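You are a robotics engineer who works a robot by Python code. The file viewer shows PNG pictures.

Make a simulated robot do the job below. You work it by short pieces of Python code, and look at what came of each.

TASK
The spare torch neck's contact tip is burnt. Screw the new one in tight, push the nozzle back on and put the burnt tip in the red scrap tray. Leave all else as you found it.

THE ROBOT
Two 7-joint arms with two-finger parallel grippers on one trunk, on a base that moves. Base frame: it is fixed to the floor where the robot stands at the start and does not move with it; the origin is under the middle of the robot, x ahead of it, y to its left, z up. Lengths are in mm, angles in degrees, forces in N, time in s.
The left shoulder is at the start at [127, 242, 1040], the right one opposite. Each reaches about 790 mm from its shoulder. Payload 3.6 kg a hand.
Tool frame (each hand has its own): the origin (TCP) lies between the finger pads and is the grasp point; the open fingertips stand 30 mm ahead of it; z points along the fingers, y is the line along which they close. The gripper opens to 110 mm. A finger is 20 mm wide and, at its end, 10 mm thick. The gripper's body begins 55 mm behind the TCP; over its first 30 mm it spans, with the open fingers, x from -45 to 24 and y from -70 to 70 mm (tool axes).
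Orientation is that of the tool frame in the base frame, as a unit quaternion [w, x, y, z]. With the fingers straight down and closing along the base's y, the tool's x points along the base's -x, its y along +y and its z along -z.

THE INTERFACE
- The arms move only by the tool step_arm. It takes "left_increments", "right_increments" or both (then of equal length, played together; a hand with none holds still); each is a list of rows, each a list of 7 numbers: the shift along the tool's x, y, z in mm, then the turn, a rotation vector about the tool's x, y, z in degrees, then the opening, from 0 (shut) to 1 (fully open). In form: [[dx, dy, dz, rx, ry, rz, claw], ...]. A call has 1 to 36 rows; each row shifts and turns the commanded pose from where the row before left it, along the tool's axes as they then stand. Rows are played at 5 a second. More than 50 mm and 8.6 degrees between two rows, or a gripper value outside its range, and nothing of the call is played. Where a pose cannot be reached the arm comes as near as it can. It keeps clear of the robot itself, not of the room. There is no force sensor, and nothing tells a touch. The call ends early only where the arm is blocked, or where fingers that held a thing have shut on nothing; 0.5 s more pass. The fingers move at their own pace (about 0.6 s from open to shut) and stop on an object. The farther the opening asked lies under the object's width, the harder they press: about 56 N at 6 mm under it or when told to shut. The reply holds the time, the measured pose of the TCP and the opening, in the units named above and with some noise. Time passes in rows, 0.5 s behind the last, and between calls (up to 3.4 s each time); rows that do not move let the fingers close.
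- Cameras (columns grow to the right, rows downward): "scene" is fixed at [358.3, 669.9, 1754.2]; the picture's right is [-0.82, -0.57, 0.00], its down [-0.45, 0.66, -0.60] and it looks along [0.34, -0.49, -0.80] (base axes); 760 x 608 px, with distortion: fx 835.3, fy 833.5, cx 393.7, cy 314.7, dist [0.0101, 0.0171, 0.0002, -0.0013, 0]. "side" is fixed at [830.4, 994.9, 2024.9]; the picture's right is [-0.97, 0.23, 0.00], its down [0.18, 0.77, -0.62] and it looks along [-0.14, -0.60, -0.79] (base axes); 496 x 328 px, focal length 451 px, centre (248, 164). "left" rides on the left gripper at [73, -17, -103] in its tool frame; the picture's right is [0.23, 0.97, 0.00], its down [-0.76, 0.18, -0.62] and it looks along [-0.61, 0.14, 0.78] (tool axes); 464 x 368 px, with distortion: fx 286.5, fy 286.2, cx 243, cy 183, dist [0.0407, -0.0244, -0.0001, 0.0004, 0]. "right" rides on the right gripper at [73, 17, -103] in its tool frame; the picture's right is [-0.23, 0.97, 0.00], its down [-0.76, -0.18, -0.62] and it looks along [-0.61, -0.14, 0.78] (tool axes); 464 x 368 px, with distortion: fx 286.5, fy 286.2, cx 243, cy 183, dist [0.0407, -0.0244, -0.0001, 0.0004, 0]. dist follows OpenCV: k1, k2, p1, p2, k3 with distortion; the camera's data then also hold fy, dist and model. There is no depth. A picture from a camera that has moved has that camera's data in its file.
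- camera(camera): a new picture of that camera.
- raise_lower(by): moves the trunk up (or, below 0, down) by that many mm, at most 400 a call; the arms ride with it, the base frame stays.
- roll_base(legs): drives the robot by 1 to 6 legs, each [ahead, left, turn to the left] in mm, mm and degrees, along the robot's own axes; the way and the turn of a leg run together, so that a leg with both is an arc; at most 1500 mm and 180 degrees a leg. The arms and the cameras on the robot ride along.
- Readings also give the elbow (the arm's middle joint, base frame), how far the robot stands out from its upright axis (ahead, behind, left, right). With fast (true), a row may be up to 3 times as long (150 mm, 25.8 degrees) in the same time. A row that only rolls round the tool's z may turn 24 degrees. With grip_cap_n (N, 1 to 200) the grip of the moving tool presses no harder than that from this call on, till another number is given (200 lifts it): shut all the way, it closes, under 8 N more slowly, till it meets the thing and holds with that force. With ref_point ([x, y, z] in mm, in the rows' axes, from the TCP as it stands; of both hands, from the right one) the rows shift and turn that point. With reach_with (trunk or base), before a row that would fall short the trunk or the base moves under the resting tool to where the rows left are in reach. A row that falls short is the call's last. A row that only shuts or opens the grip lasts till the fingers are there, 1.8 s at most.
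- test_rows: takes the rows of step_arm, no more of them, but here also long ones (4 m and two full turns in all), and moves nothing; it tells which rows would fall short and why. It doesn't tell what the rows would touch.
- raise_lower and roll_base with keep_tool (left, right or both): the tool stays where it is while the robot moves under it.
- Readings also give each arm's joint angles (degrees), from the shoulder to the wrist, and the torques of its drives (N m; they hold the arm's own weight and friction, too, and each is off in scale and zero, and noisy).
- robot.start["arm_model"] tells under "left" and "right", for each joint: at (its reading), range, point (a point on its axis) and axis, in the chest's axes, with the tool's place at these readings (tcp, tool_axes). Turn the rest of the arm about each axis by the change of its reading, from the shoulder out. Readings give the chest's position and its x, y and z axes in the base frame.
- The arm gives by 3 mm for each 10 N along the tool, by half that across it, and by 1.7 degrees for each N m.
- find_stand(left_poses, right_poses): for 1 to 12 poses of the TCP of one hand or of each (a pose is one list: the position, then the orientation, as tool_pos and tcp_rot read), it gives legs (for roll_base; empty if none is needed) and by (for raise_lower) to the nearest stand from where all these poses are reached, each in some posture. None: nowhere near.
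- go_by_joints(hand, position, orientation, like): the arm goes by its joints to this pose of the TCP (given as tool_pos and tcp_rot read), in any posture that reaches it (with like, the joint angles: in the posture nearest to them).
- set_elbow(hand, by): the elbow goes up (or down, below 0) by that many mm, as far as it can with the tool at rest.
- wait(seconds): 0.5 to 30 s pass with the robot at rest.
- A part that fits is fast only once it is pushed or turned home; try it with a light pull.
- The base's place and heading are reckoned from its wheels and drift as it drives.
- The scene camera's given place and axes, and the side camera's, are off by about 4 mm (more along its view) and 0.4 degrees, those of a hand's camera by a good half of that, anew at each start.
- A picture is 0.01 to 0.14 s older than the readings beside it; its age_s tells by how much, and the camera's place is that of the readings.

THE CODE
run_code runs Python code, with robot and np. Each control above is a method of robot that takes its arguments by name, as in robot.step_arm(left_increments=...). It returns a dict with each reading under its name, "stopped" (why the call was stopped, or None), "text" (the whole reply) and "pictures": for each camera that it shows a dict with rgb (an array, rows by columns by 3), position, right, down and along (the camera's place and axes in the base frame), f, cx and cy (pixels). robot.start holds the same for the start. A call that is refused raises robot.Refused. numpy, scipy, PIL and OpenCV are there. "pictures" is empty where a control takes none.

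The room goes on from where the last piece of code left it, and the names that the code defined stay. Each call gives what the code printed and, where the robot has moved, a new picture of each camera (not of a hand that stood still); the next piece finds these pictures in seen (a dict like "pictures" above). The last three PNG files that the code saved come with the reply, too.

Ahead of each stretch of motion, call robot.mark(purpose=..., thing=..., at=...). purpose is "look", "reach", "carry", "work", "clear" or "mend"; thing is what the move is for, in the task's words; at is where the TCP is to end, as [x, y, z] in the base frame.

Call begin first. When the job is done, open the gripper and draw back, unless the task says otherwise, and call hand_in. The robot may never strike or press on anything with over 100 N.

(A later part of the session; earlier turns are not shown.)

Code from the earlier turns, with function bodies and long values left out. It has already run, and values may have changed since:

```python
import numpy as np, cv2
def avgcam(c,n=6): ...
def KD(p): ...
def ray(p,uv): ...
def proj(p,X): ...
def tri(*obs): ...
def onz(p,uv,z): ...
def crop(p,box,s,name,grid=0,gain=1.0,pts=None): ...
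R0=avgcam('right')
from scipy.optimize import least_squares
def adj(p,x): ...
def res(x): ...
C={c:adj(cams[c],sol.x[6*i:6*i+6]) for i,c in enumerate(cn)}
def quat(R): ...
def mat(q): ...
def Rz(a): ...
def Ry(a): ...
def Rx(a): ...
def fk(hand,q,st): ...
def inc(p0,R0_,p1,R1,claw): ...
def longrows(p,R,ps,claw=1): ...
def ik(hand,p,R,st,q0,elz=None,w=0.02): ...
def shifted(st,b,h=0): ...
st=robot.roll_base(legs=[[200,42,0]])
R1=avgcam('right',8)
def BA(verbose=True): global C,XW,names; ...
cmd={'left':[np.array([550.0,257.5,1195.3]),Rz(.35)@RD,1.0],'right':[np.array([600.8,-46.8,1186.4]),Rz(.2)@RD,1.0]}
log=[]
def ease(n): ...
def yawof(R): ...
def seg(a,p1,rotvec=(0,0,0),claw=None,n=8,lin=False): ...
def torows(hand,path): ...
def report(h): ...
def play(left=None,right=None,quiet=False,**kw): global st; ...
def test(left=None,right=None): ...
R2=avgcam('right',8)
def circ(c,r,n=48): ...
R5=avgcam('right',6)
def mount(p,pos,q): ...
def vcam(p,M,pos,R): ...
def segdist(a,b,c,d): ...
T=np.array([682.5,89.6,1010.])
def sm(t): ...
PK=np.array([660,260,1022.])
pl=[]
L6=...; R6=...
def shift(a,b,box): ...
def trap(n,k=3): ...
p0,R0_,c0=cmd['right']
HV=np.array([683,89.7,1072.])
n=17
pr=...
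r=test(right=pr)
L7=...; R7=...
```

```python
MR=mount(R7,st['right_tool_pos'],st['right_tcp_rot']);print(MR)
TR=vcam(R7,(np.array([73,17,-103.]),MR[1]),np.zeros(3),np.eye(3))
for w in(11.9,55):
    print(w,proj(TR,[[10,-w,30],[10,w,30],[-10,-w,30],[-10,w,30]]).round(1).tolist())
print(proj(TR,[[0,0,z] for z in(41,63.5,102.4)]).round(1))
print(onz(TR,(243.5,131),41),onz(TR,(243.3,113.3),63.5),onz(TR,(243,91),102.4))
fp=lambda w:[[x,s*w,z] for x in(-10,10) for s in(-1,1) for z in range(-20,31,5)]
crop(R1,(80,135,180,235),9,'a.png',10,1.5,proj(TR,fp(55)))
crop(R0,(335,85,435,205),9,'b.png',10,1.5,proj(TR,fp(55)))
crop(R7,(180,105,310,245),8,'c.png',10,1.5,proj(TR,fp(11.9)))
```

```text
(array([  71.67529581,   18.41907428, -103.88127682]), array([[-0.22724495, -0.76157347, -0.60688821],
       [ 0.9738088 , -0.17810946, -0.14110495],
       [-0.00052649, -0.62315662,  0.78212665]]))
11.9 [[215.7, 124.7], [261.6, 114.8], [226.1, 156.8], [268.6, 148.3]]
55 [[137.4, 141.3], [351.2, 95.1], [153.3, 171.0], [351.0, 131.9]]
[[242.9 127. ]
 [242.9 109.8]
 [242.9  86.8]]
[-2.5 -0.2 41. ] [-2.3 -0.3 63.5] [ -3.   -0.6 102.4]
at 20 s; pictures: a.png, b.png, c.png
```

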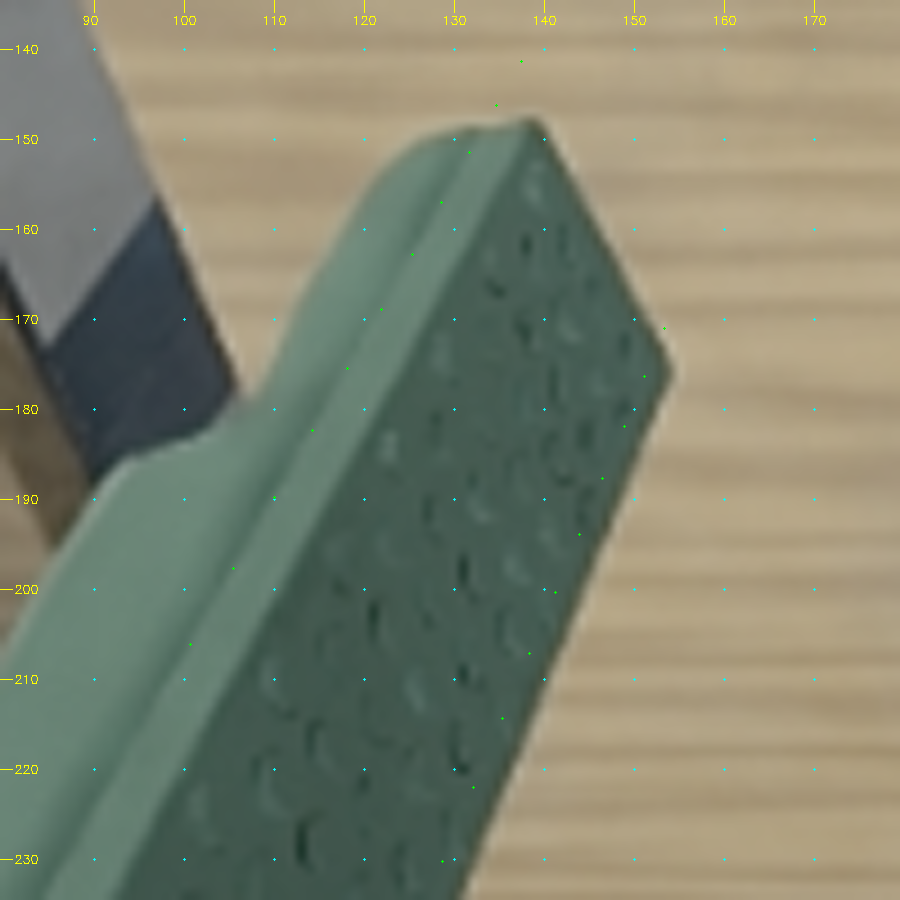

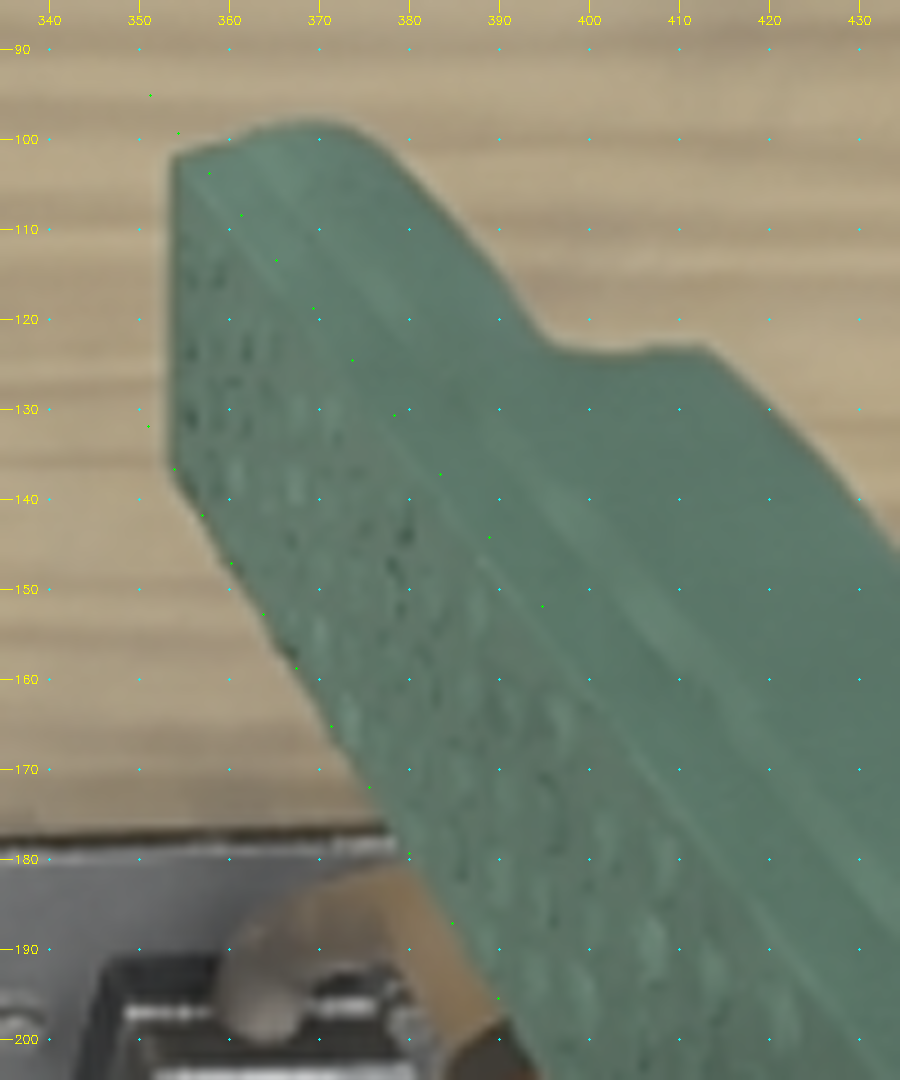

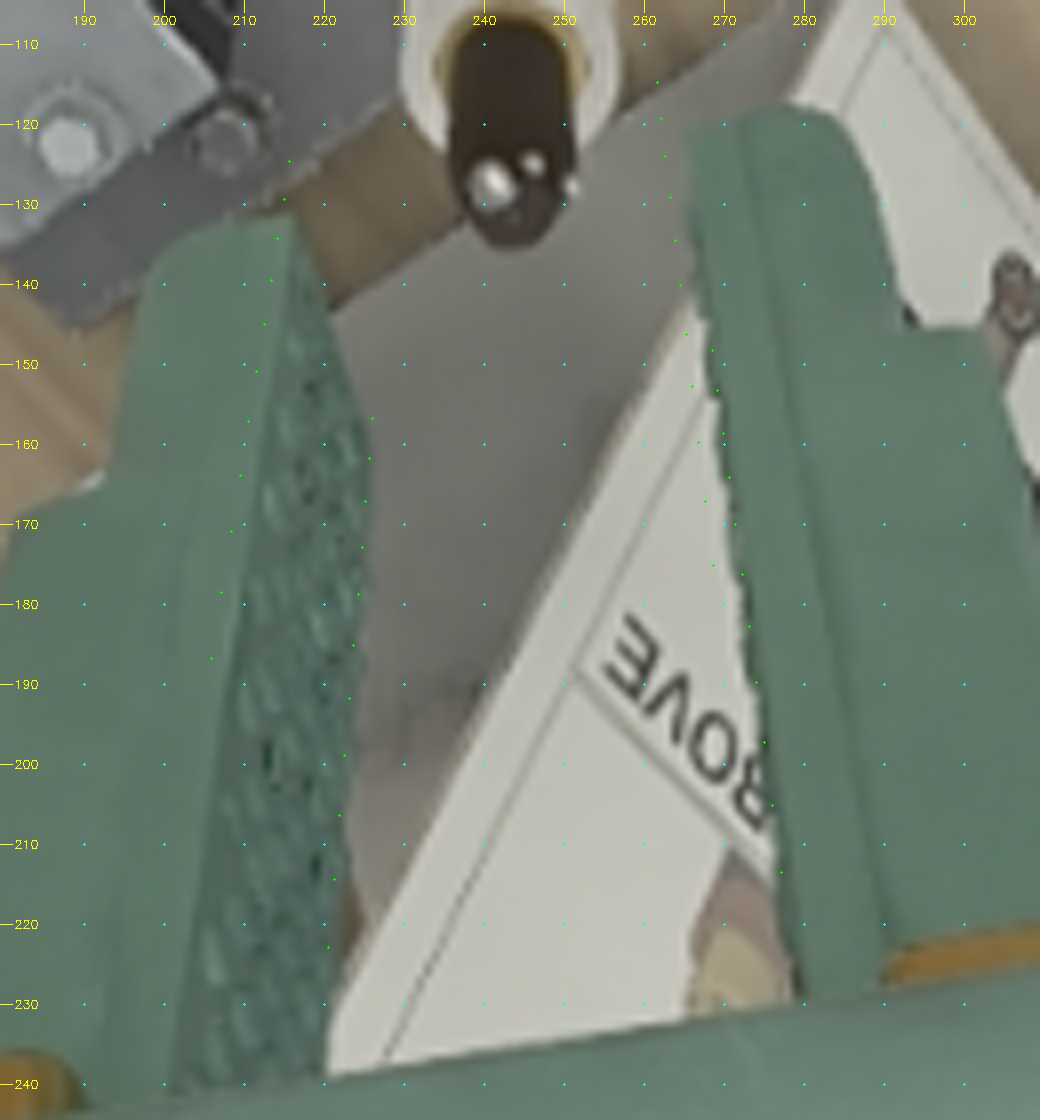

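```python
pc=[((1,-1,0),(138.7,147.5)),((-1,-1,0),(154.3,176)),((1,1,0),(353.5,101.7)),((-1,1,0),(353.3,137)),((1,-1,1),(216,131.7)),((1,1,1),(265.7,121.3)),((-1,-1,1),(226,161.5))]
def f(x):
    c=adj(TR,x[:6]);a,z,w0,w1=x[6:]
    r=list(x[:3]/2.2)+list(x[3:6]/.22)+[(a-9.8)/.5,(z-30)/.6,(w0-55)/.5,(w1-11.9)/.6]
    for (sx,sy,k),uv in pc:r+=list((proj(c,[sx*a,sy*(w1 if k else w0),z])[0]-uv)/.35)
    return r
s=least_squares(f,[0]*6+[10,30,55,12]);print(s.x.round(2),s.cost,s.fun[10:].round(1))
TRc=adj(TR,s.x[:6])
print(proj(TRc,[[0,0,z] for z in(10,30,41,63.5,102.4)]).round(1))
print(onz(TRc,(243.5,131),41),onz(TRc,(243.3,113.3),63.5),onz(TRc,(243,91),102.4))
Rm=mat(st['right_tcp_rot']);pm=np.array(st['right_tool_pos'])
pts=[pm+Rm@np.array([x,y,30]) for x in np.linspace(-9.6,9.6,8) for y in(-12.5,12.5)]+[[683,89.7,z] for z in (969.6,1008.5,1031)]
crop(L7,(0,40,100,130),10,'a.png',10,1.3,proj(L7,pts))
```

```text
[ 2.01 -0.54  2.19 -0.05  0.05 -0.    9.59 29.84 55.03 12.76] 4.6410307760708065 [ 0.8  0.4 -0.3 -0.4  0.5  0.7 -0.  -0.4  0.  -0.6 -0.8 -0.9 -0.2  1.1]
[[244.9 164.1]
 [244.7 142.4]
 [244.5 132.2]
 [244.4 114.4]
 [244.1  90.8]]
[ 0.9 -0.4 41. ] [ 0.9 -0.4 63.5] [  0.1  -0.8 102.4]
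at 20 s; pictures: a.png
```

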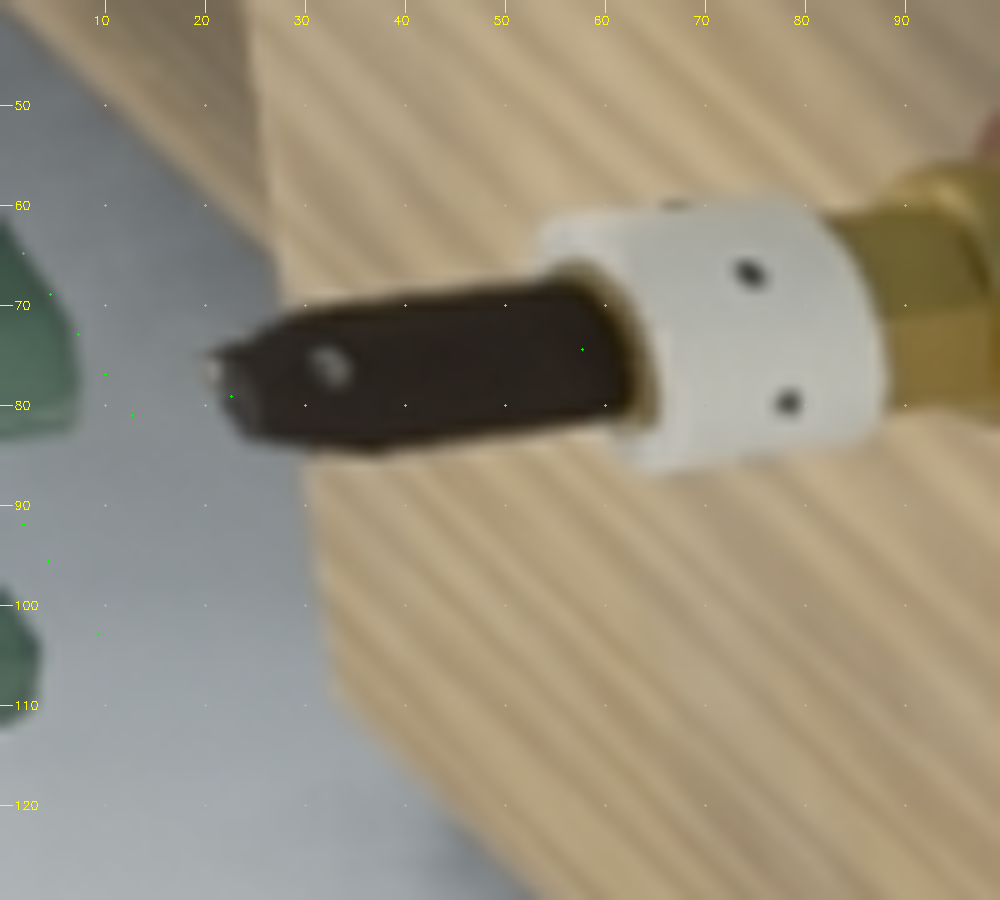

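```python
p0,R0_,c0=cmd['right']
G=p0+R0_@np.array([0,-0.6,28])
pr=seg(cmd['right'],G,(-0.05,-0.2,-6),.14,5)
robot.mark(purpose='reach',thing='burnt tip',at=list(G))
play(right=pr)
def look(n=6):
    global Lc,Rc
    Lc=avgcam('left',n);Rc=avgcam('right',n)
    crop(Lc,(0,35,115,125),10,'a.png',10,1.4)
    crop(Rc,(195,85,295,185),10,'b.png',10,1.5,proj(TRc,[[0,0,z] for z in(10,15,20,25,30,35,40)]))
    return Lc,Rc
L8,R8=look()
```

```text
right cmd [ 683.49   89.36 1044.  ] yaw 49.0 dpos [0.2 0.8 1.5] drot [ 0.06  0.2  -0.07] w 15.1
   q [122.3, 0.4, -70.9, 80.0, -135.2, 144.1, 158.4] tau [9.83, 1.49, 5.54, -1.03, -0.04, 0.03, 0.09] el [628.2, -173.6, 1125.3]
at 21 s; pictures: scene, right, side, a.png, b.png
```

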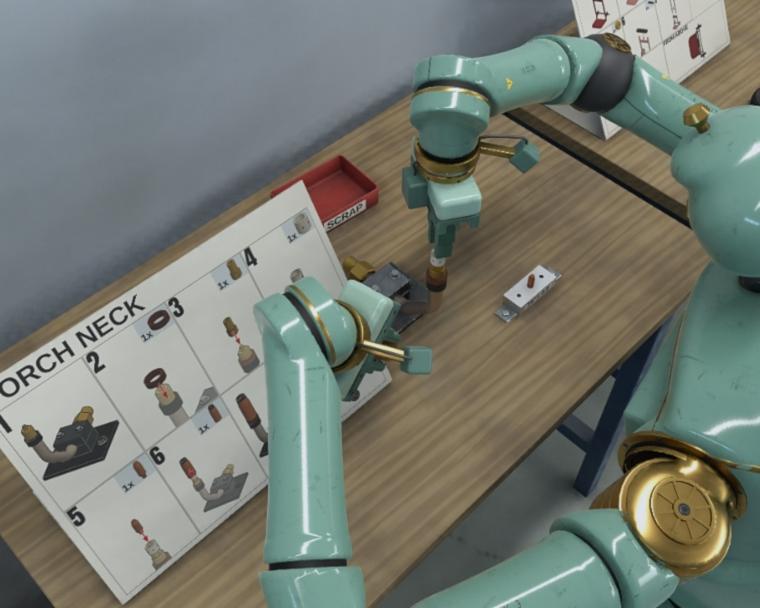

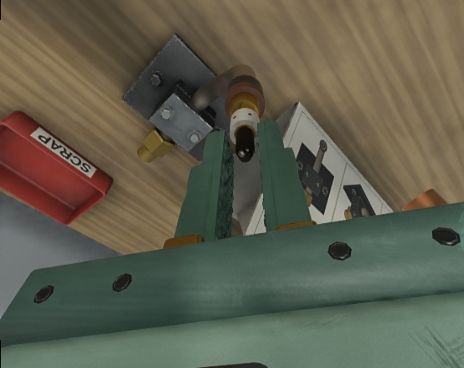

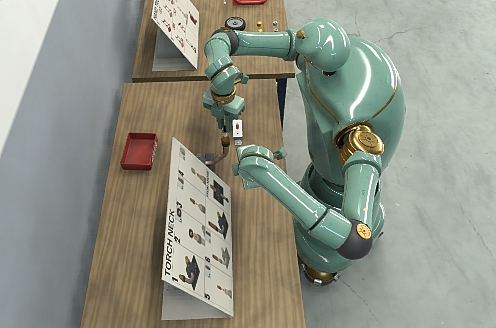

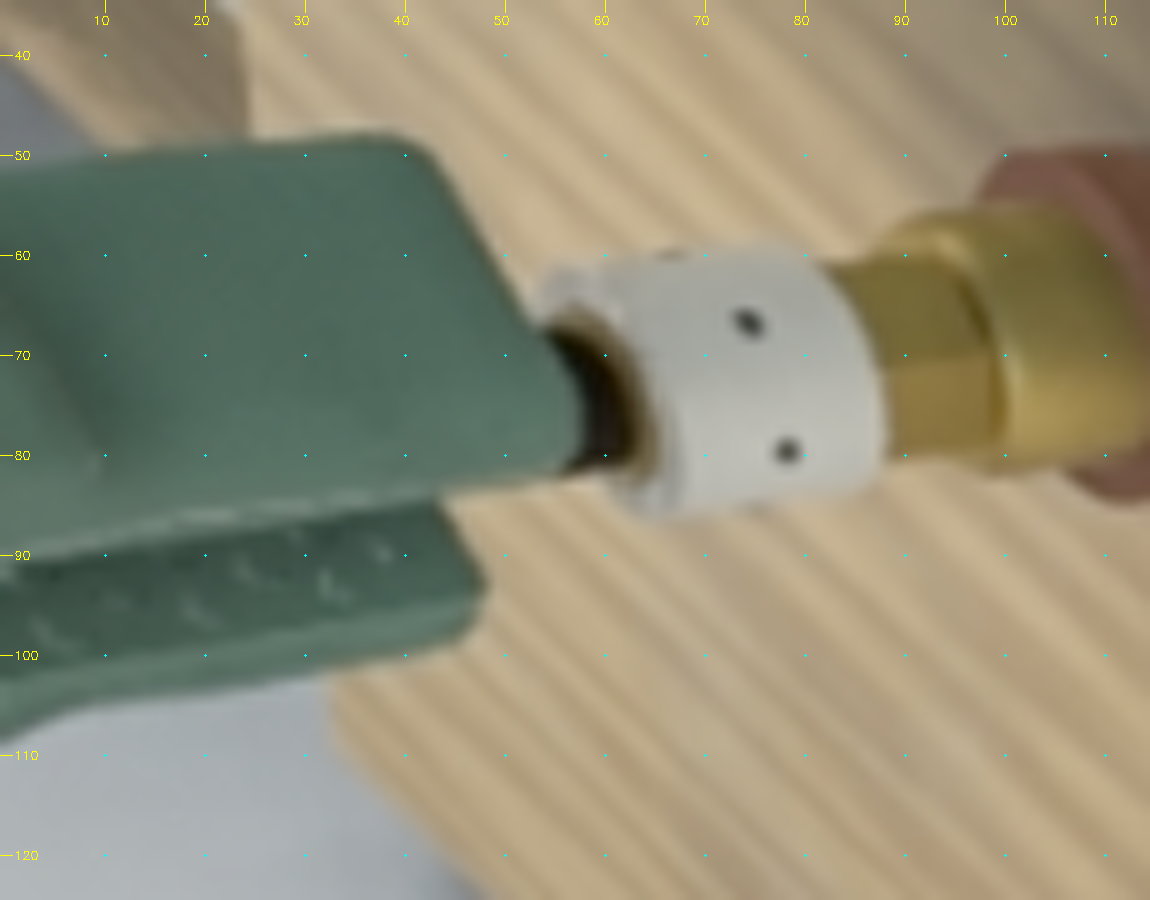

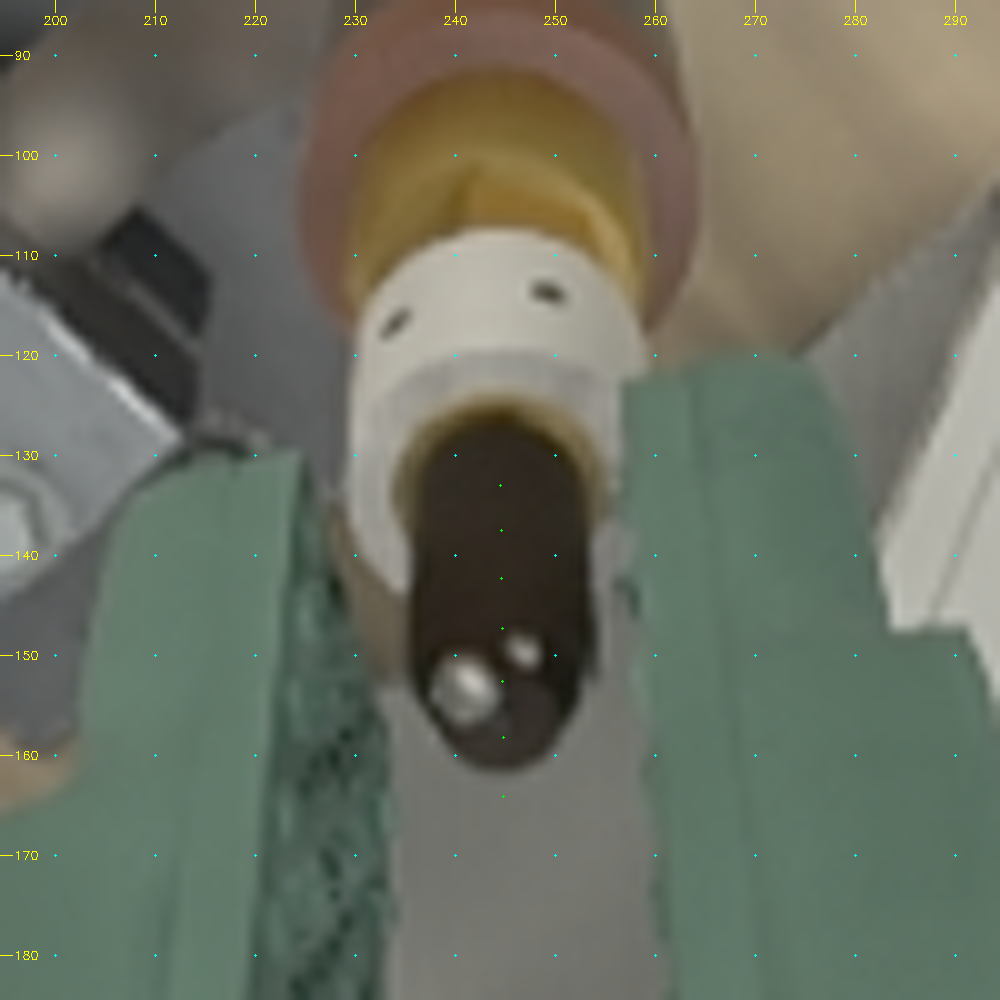

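```python
Rm=mat(st['right_tcp_rot'])
DT=np.array([683,89.7,1008.5])
off=np.array([60,73.9])-proj(L8,DT)[0]
def f(x):  # x: diffuser top centre in tool frame
    tcp=DT-Rm@x
    r=list(proj(L8,tcp+Rm@np.array([-9.6,-8.4,29.84]))[0]+off-[48.3,93])
    r+=list(proj(TRc,x)[0]-[244.4,133.6])+list(proj(TRc,x-[0,0,22.8])[0]-[244.6,156.8])
    return r
s=least_squares(f,[0,0,38]);print(s.x,s.fun)
```

```text
[-0.86109821 -0.30264012 40.62922733] [-0.03703867  0.20470804 -0.03338354  0.37865191 -0.01133566 -0.20145613]
at 21 s; pictures: none, as the robot has not moved
```

```python
p0,R0_,c0=cmd['right']
G=p0+R0_@np.array([-0.8,-0.3,6.8])
pr=seg(cmd['right'],G,n=3);pr+=[[G,pr[-1][1],0.0]]
robot.mark(purpose='reach',thing='burnt tip',at=list(G))
play(right=pr)
L9,R9=look()
```

```text
right cmd [ 684.27   89.76 1037.2 ] yaw 49.0 dpos [-3.3  0.   0.9] drot [0.01 0.3  0.03] w 8.0
   q [121.2, 0.7, -71.0, 81.1, -135.5, 143.6, 159.2] tau [9.4, 1.5, 5.3, -1.39, -0.5, -0.25, 0.05] el [627.5, -174.5, 1122.4]
at 22 s; pictures: scene, right, side, a.png, b.png
```

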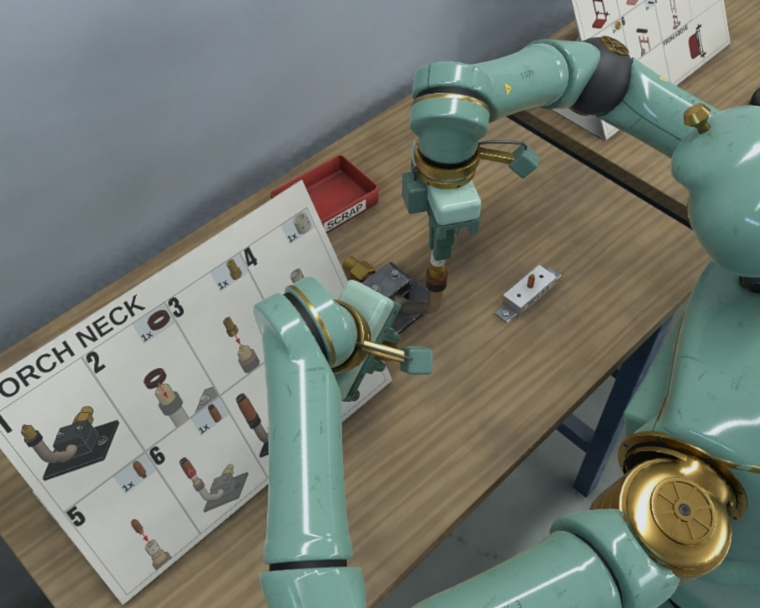

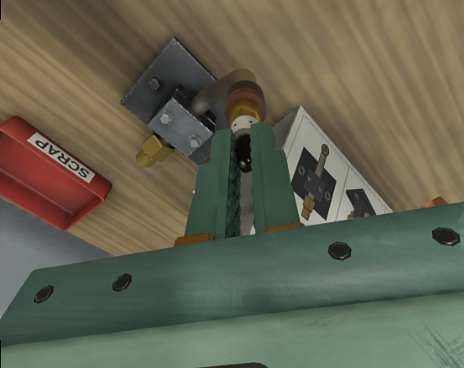

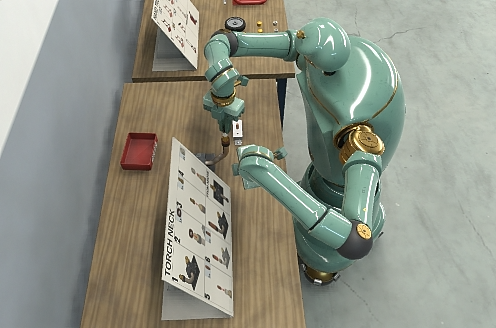

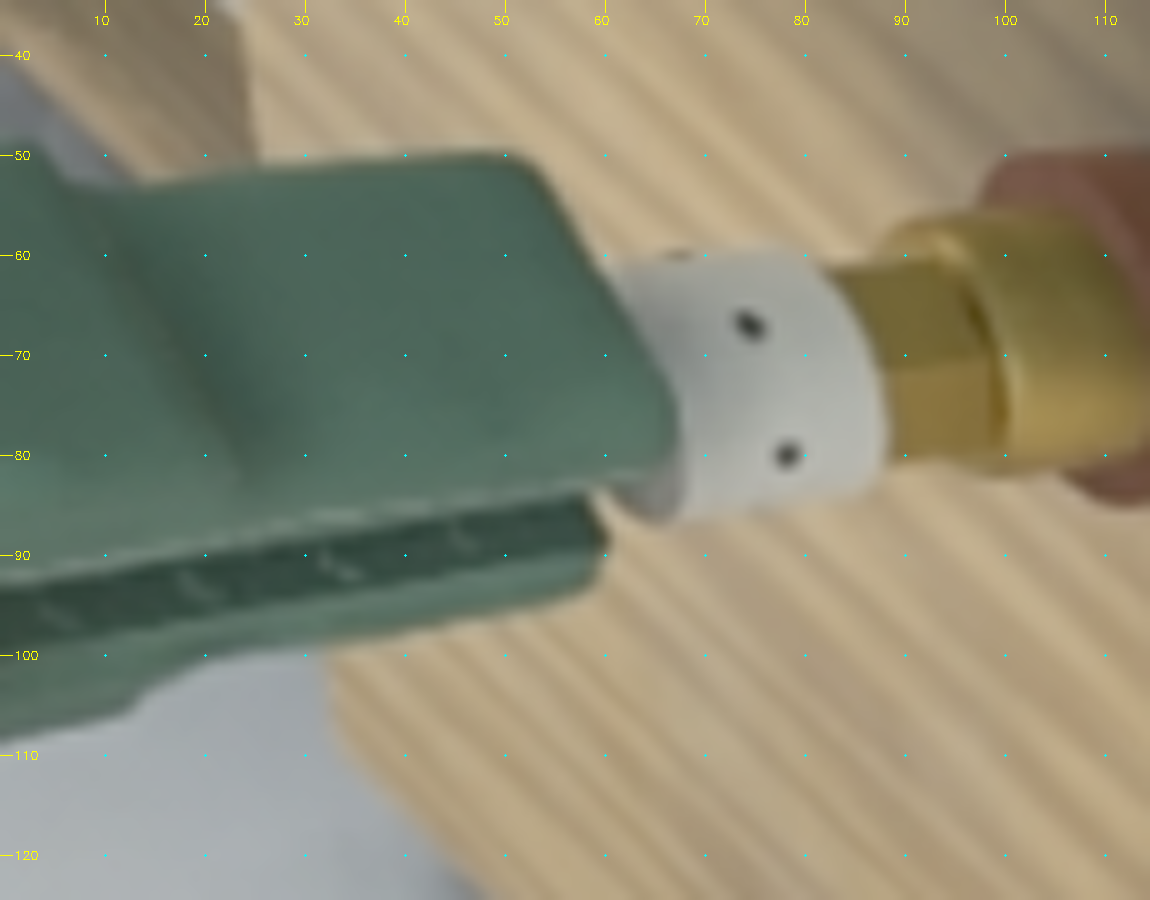

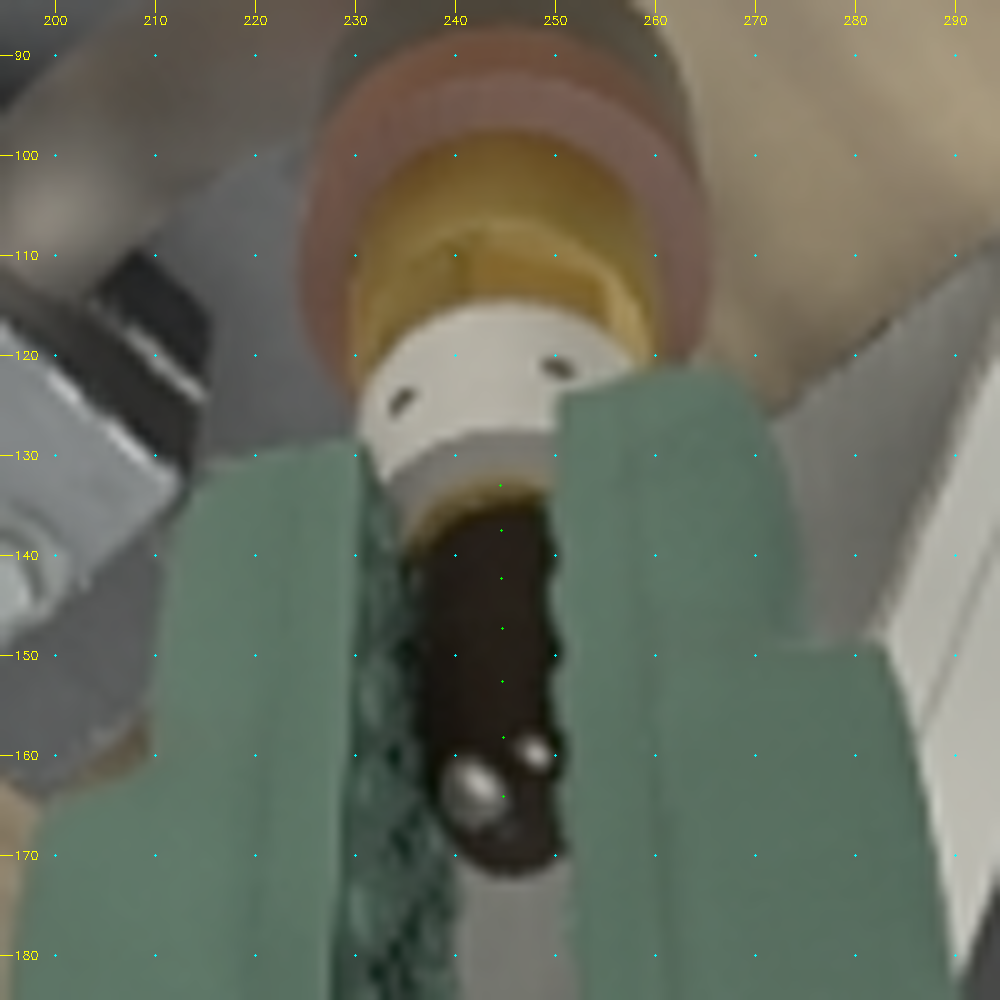

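```python
Rm=mat(st['right_tcp_rot'])
print(shift(L8,L9,(72,45,150,95)))
off=np.array([60,73.9])+shift(L8,L9,(72,45,150,95))[0]-proj(L8,DT)[0]
def f(x):
    tcp=DT-Rm@x
    r=list(proj(L8,tcp+Rm@np.array([-9.6,-4.9,29.84]))[0]+off-[60.5,88.5])
    r+=list(proj(TRc,x)[0]-[245.3,142])+list(proj(TRc,x-[0,0,22.8])[0]-[245.7,167])
    return r
s=least_squares(f,[0,0,38]);print(s.x,s.fun)
ref=dict(st)
for c,s_ in log[-3:]:
    print(np.round(fk('right',s_['right_joint angles'],ref)[0],1),c['right'][0].round(1),s_['right_tool_pos'],s_['chest position'],s_['chest axes'][0])
```

```text
(array([0.15, 0.26], dtype=float32), 0.989)
[-1.56590165  0.01759179 32.74890723] [-0.00529868  0.06858549  0.01657453  0.20855744 -0.02654669 -0.14320896]
[ 682.2   91.6 1074.1] [ 683.    89.7 1072. ] [681.4, 89.5, 1072.3] [309.7, 44.1, 1044.5] [0.9529, 0.0029, -0.3033]
[ 682.6   91.7 1045.8] [ 683.5   89.4 1044. ] [683.7, 90.2, 1045.5] [309.8, 44.0, 1044.5] [0.9528, 0.0029, -0.3034]
[ 682.3   90.9 1038. ] [ 684.3   89.8 1037.2] [681.0, 89.8, 1038.1] [309.5, 44.2, 1044.5] [0.9529, 0.003, -0.3031]
at 22 s; pictures: none, as the robot has not moved
```

```python
AX=(cmd['right'][0]+cmd['right'][1]@np.array([-0.8,0,0]))[:2];print(AX)
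def turn(a,deg,n,dz=0,e=0,claw=None,k=2,ax=None):
    # roll about the vertical axis ax; the tip is at tool x=e
    ax=AX if ax is None else ax
    p0,R0_,c0=a;claw=c0 if claw is None else claw;out=[]
    for s in trap(n,k):
        R=R0_@Rz(-deg*s)
        p=np.r_[ax-(R@np.array([e,0,0]))[:2],p0[2]+dz*s];out.append([p,R,claw])
    return out
pr=turn(cmd['right'],90,6,0.3,-1.3,k=3)
robot.mark(purpose='work',thing='burnt tip',at=list(pr[-1][0]))
play(right=pr,fast=True)
L10,R10=look()
```

```text
[684.79097559  90.3594084 ]
right cmd [ 685.77   89.51 1037.5 ] yaw 139.0 dpos [-1.   0.6 -0.3] drot [0.13 0.05 0.14] w 8.0
   q [127.1, 2.6, -79.5, 80.8, -119.0, 130.2, 76.2] tau [9.22, 2.78, 4.89, -1.36, -0.3, 0.24, 0.03] el [620.3, -181.3, 1151.9]
at 24 s; pictures: scene, right, side, a.png, b.png
```

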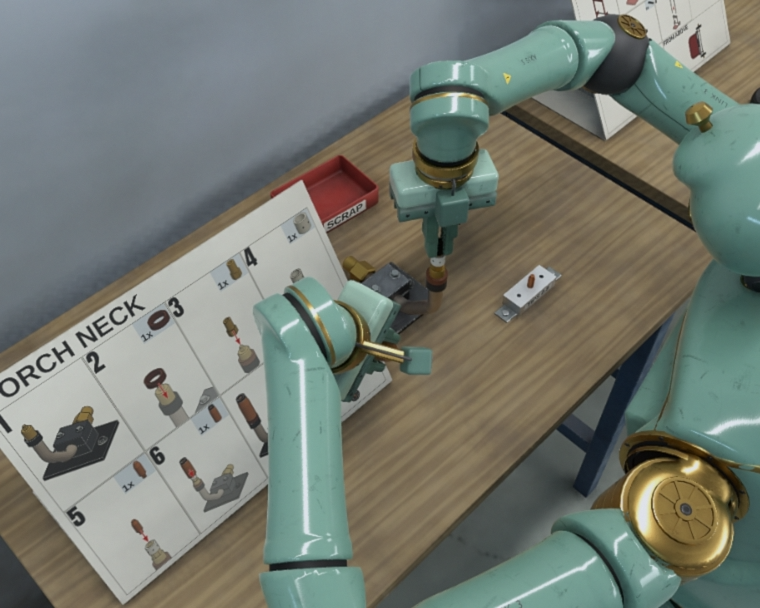

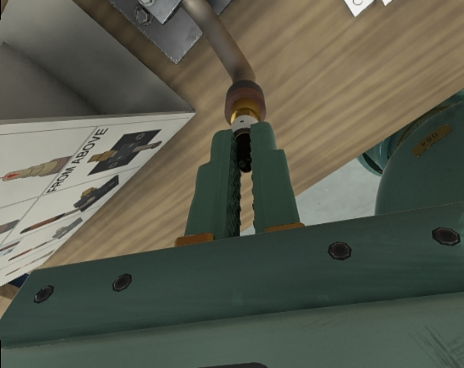

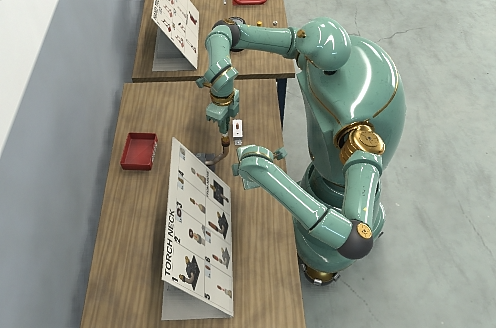

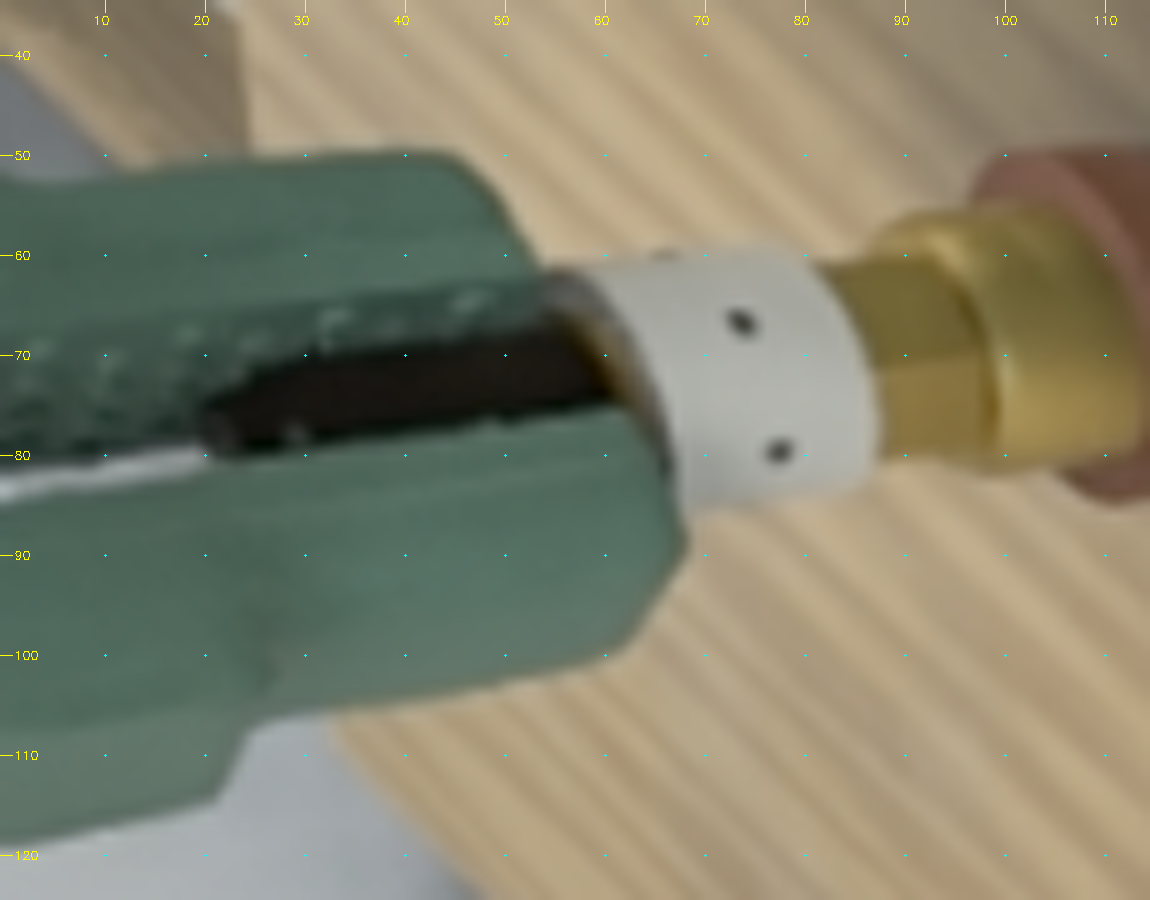

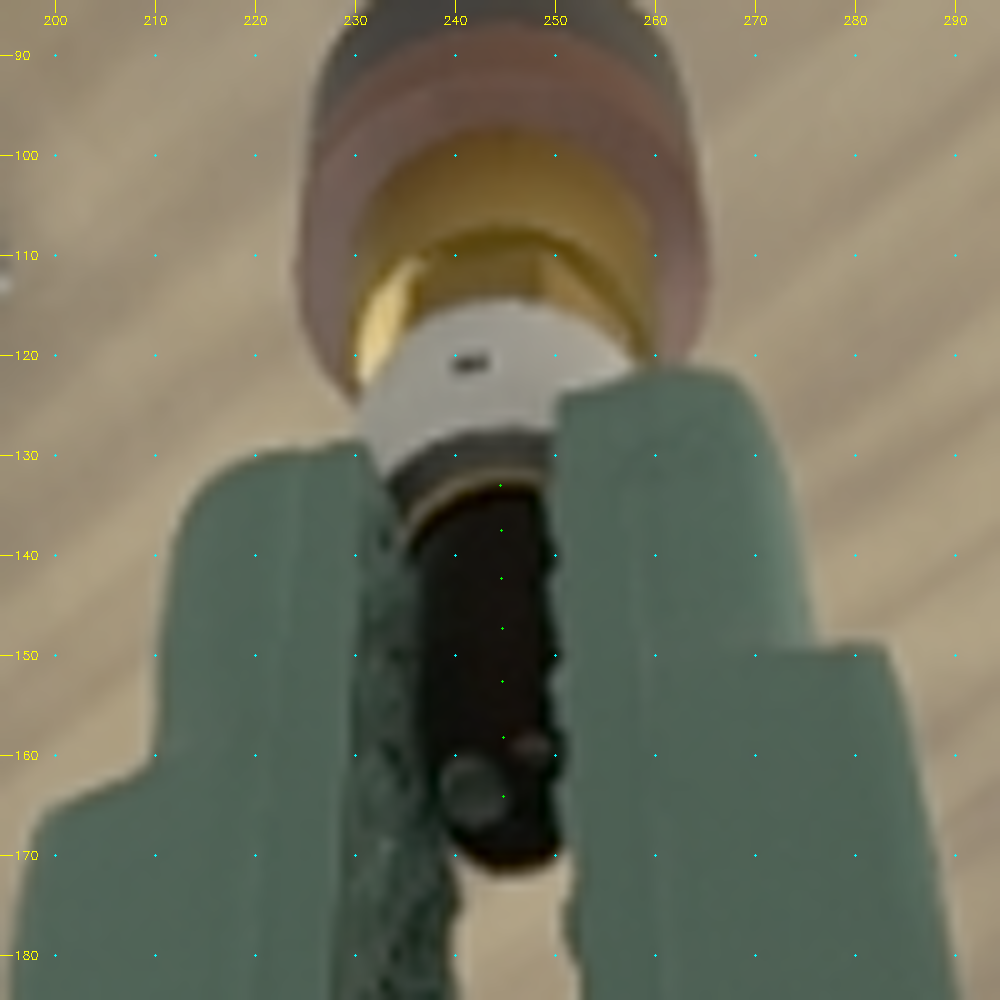

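```python
pr=turn(cmd['right'],236,11,2.2,-1.3)
r=test(right=pr);print(r)
if 'every' in r:
    robot.mark(purpose='work',thing='burnt tip',at=list(pr[-1][0]))
    play(right=pr,fast=True)
    L11,R11=look()
    print(np.round(fk('right',st['right_joint angles'],ref)[0],1))
```

```text
every row is in reach
right cmd [ 683.54   90.02 1039.7 ] yaw 15.0 dpos [-1.6  1.2 -0.3] drot [0.07 0.08 0.4 ] w 7.9
   q [138.6, 3.1, -93.9, 81.2, -96.3, 113.4, -154.6] tau [11.08, 3.93, 5.89, -3.9, -0.64, 0.01, 0.03] el [595.6, -184.8, 1196.3]
[ 682.1   91.2 1037.2]
at 26 s; pictures: scene, right, side, a.png, b.png
```

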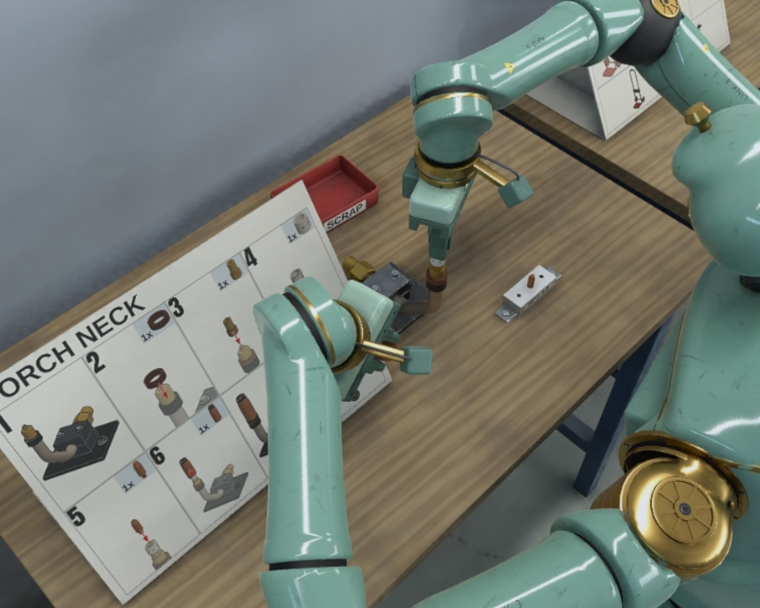

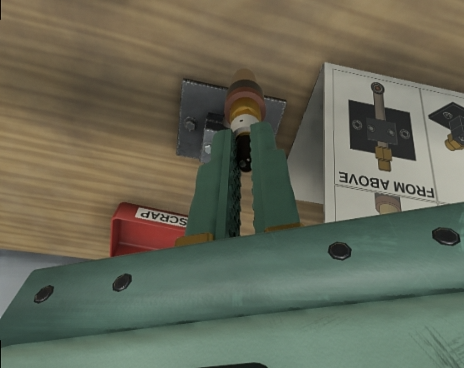

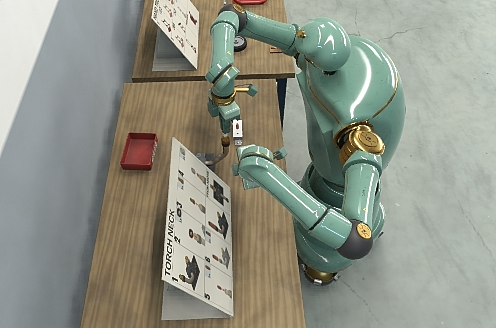

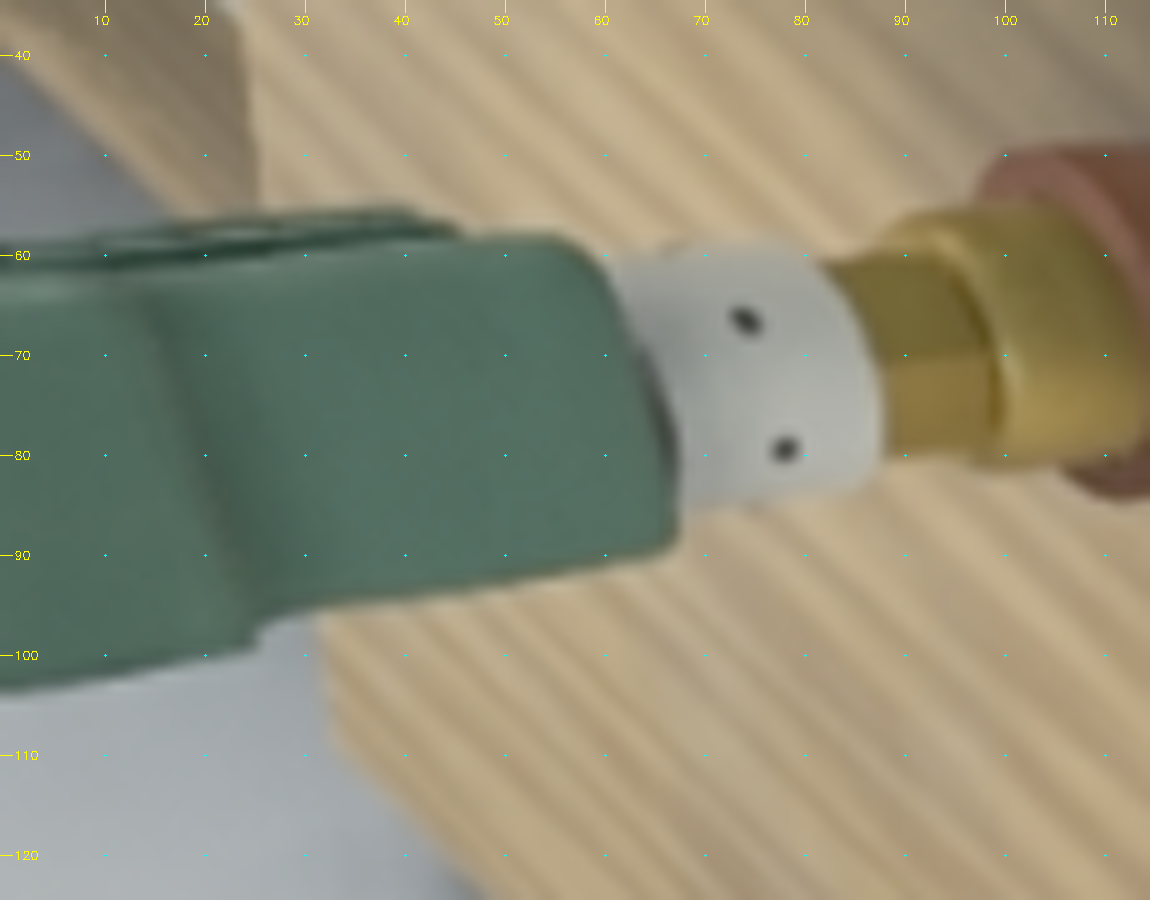

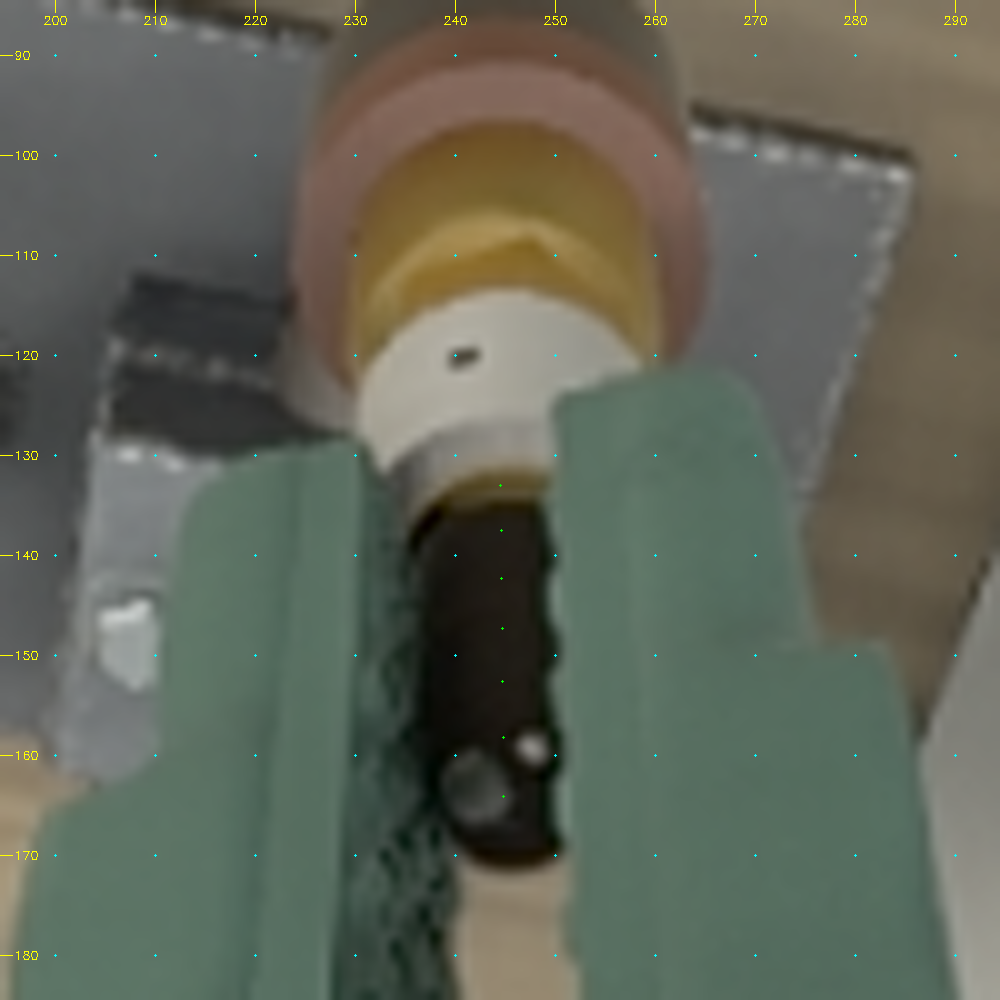

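```python
total=326
def rewind(deg,z,n=15,claw=.14):
    p0,R0_,c0=cmd['right']
    a=[p0,R0_,claw]
    return [a]+turn(a,deg,n,z-p0[2],0)
pr=rewind(-322,1039.0)
r=test(right=pr);print(r)
if 'every' in r:
    robot.mark(purpose='work',thing='burnt tip',at=list(pr[-1][0]))
    play(right=pr,fast=True)
    L12,R12=look()
    print(np.round(fk('right',st['right_joint angles'],ref)[0],1))
```

```text
every row is in reach
right cmd [ 684.79   90.36 1039.  ] yaw 53.0 dpos [-2.  -0.4  0.8] drot [ 0.06  0.2  -0.18] w 15.0
   q [121.8, 0.7, -71.8, 80.5, -133.9, 142.2, 155.8] tau [9.53, 1.43, 5.6, -0.81, 0.02, -0.14, 0.03] el [623.1, -173.0, 1126.5]
[ 684.1   91.8 1038.2]
at 30 s; pictures: scene, right, side, a.png, b.png
```

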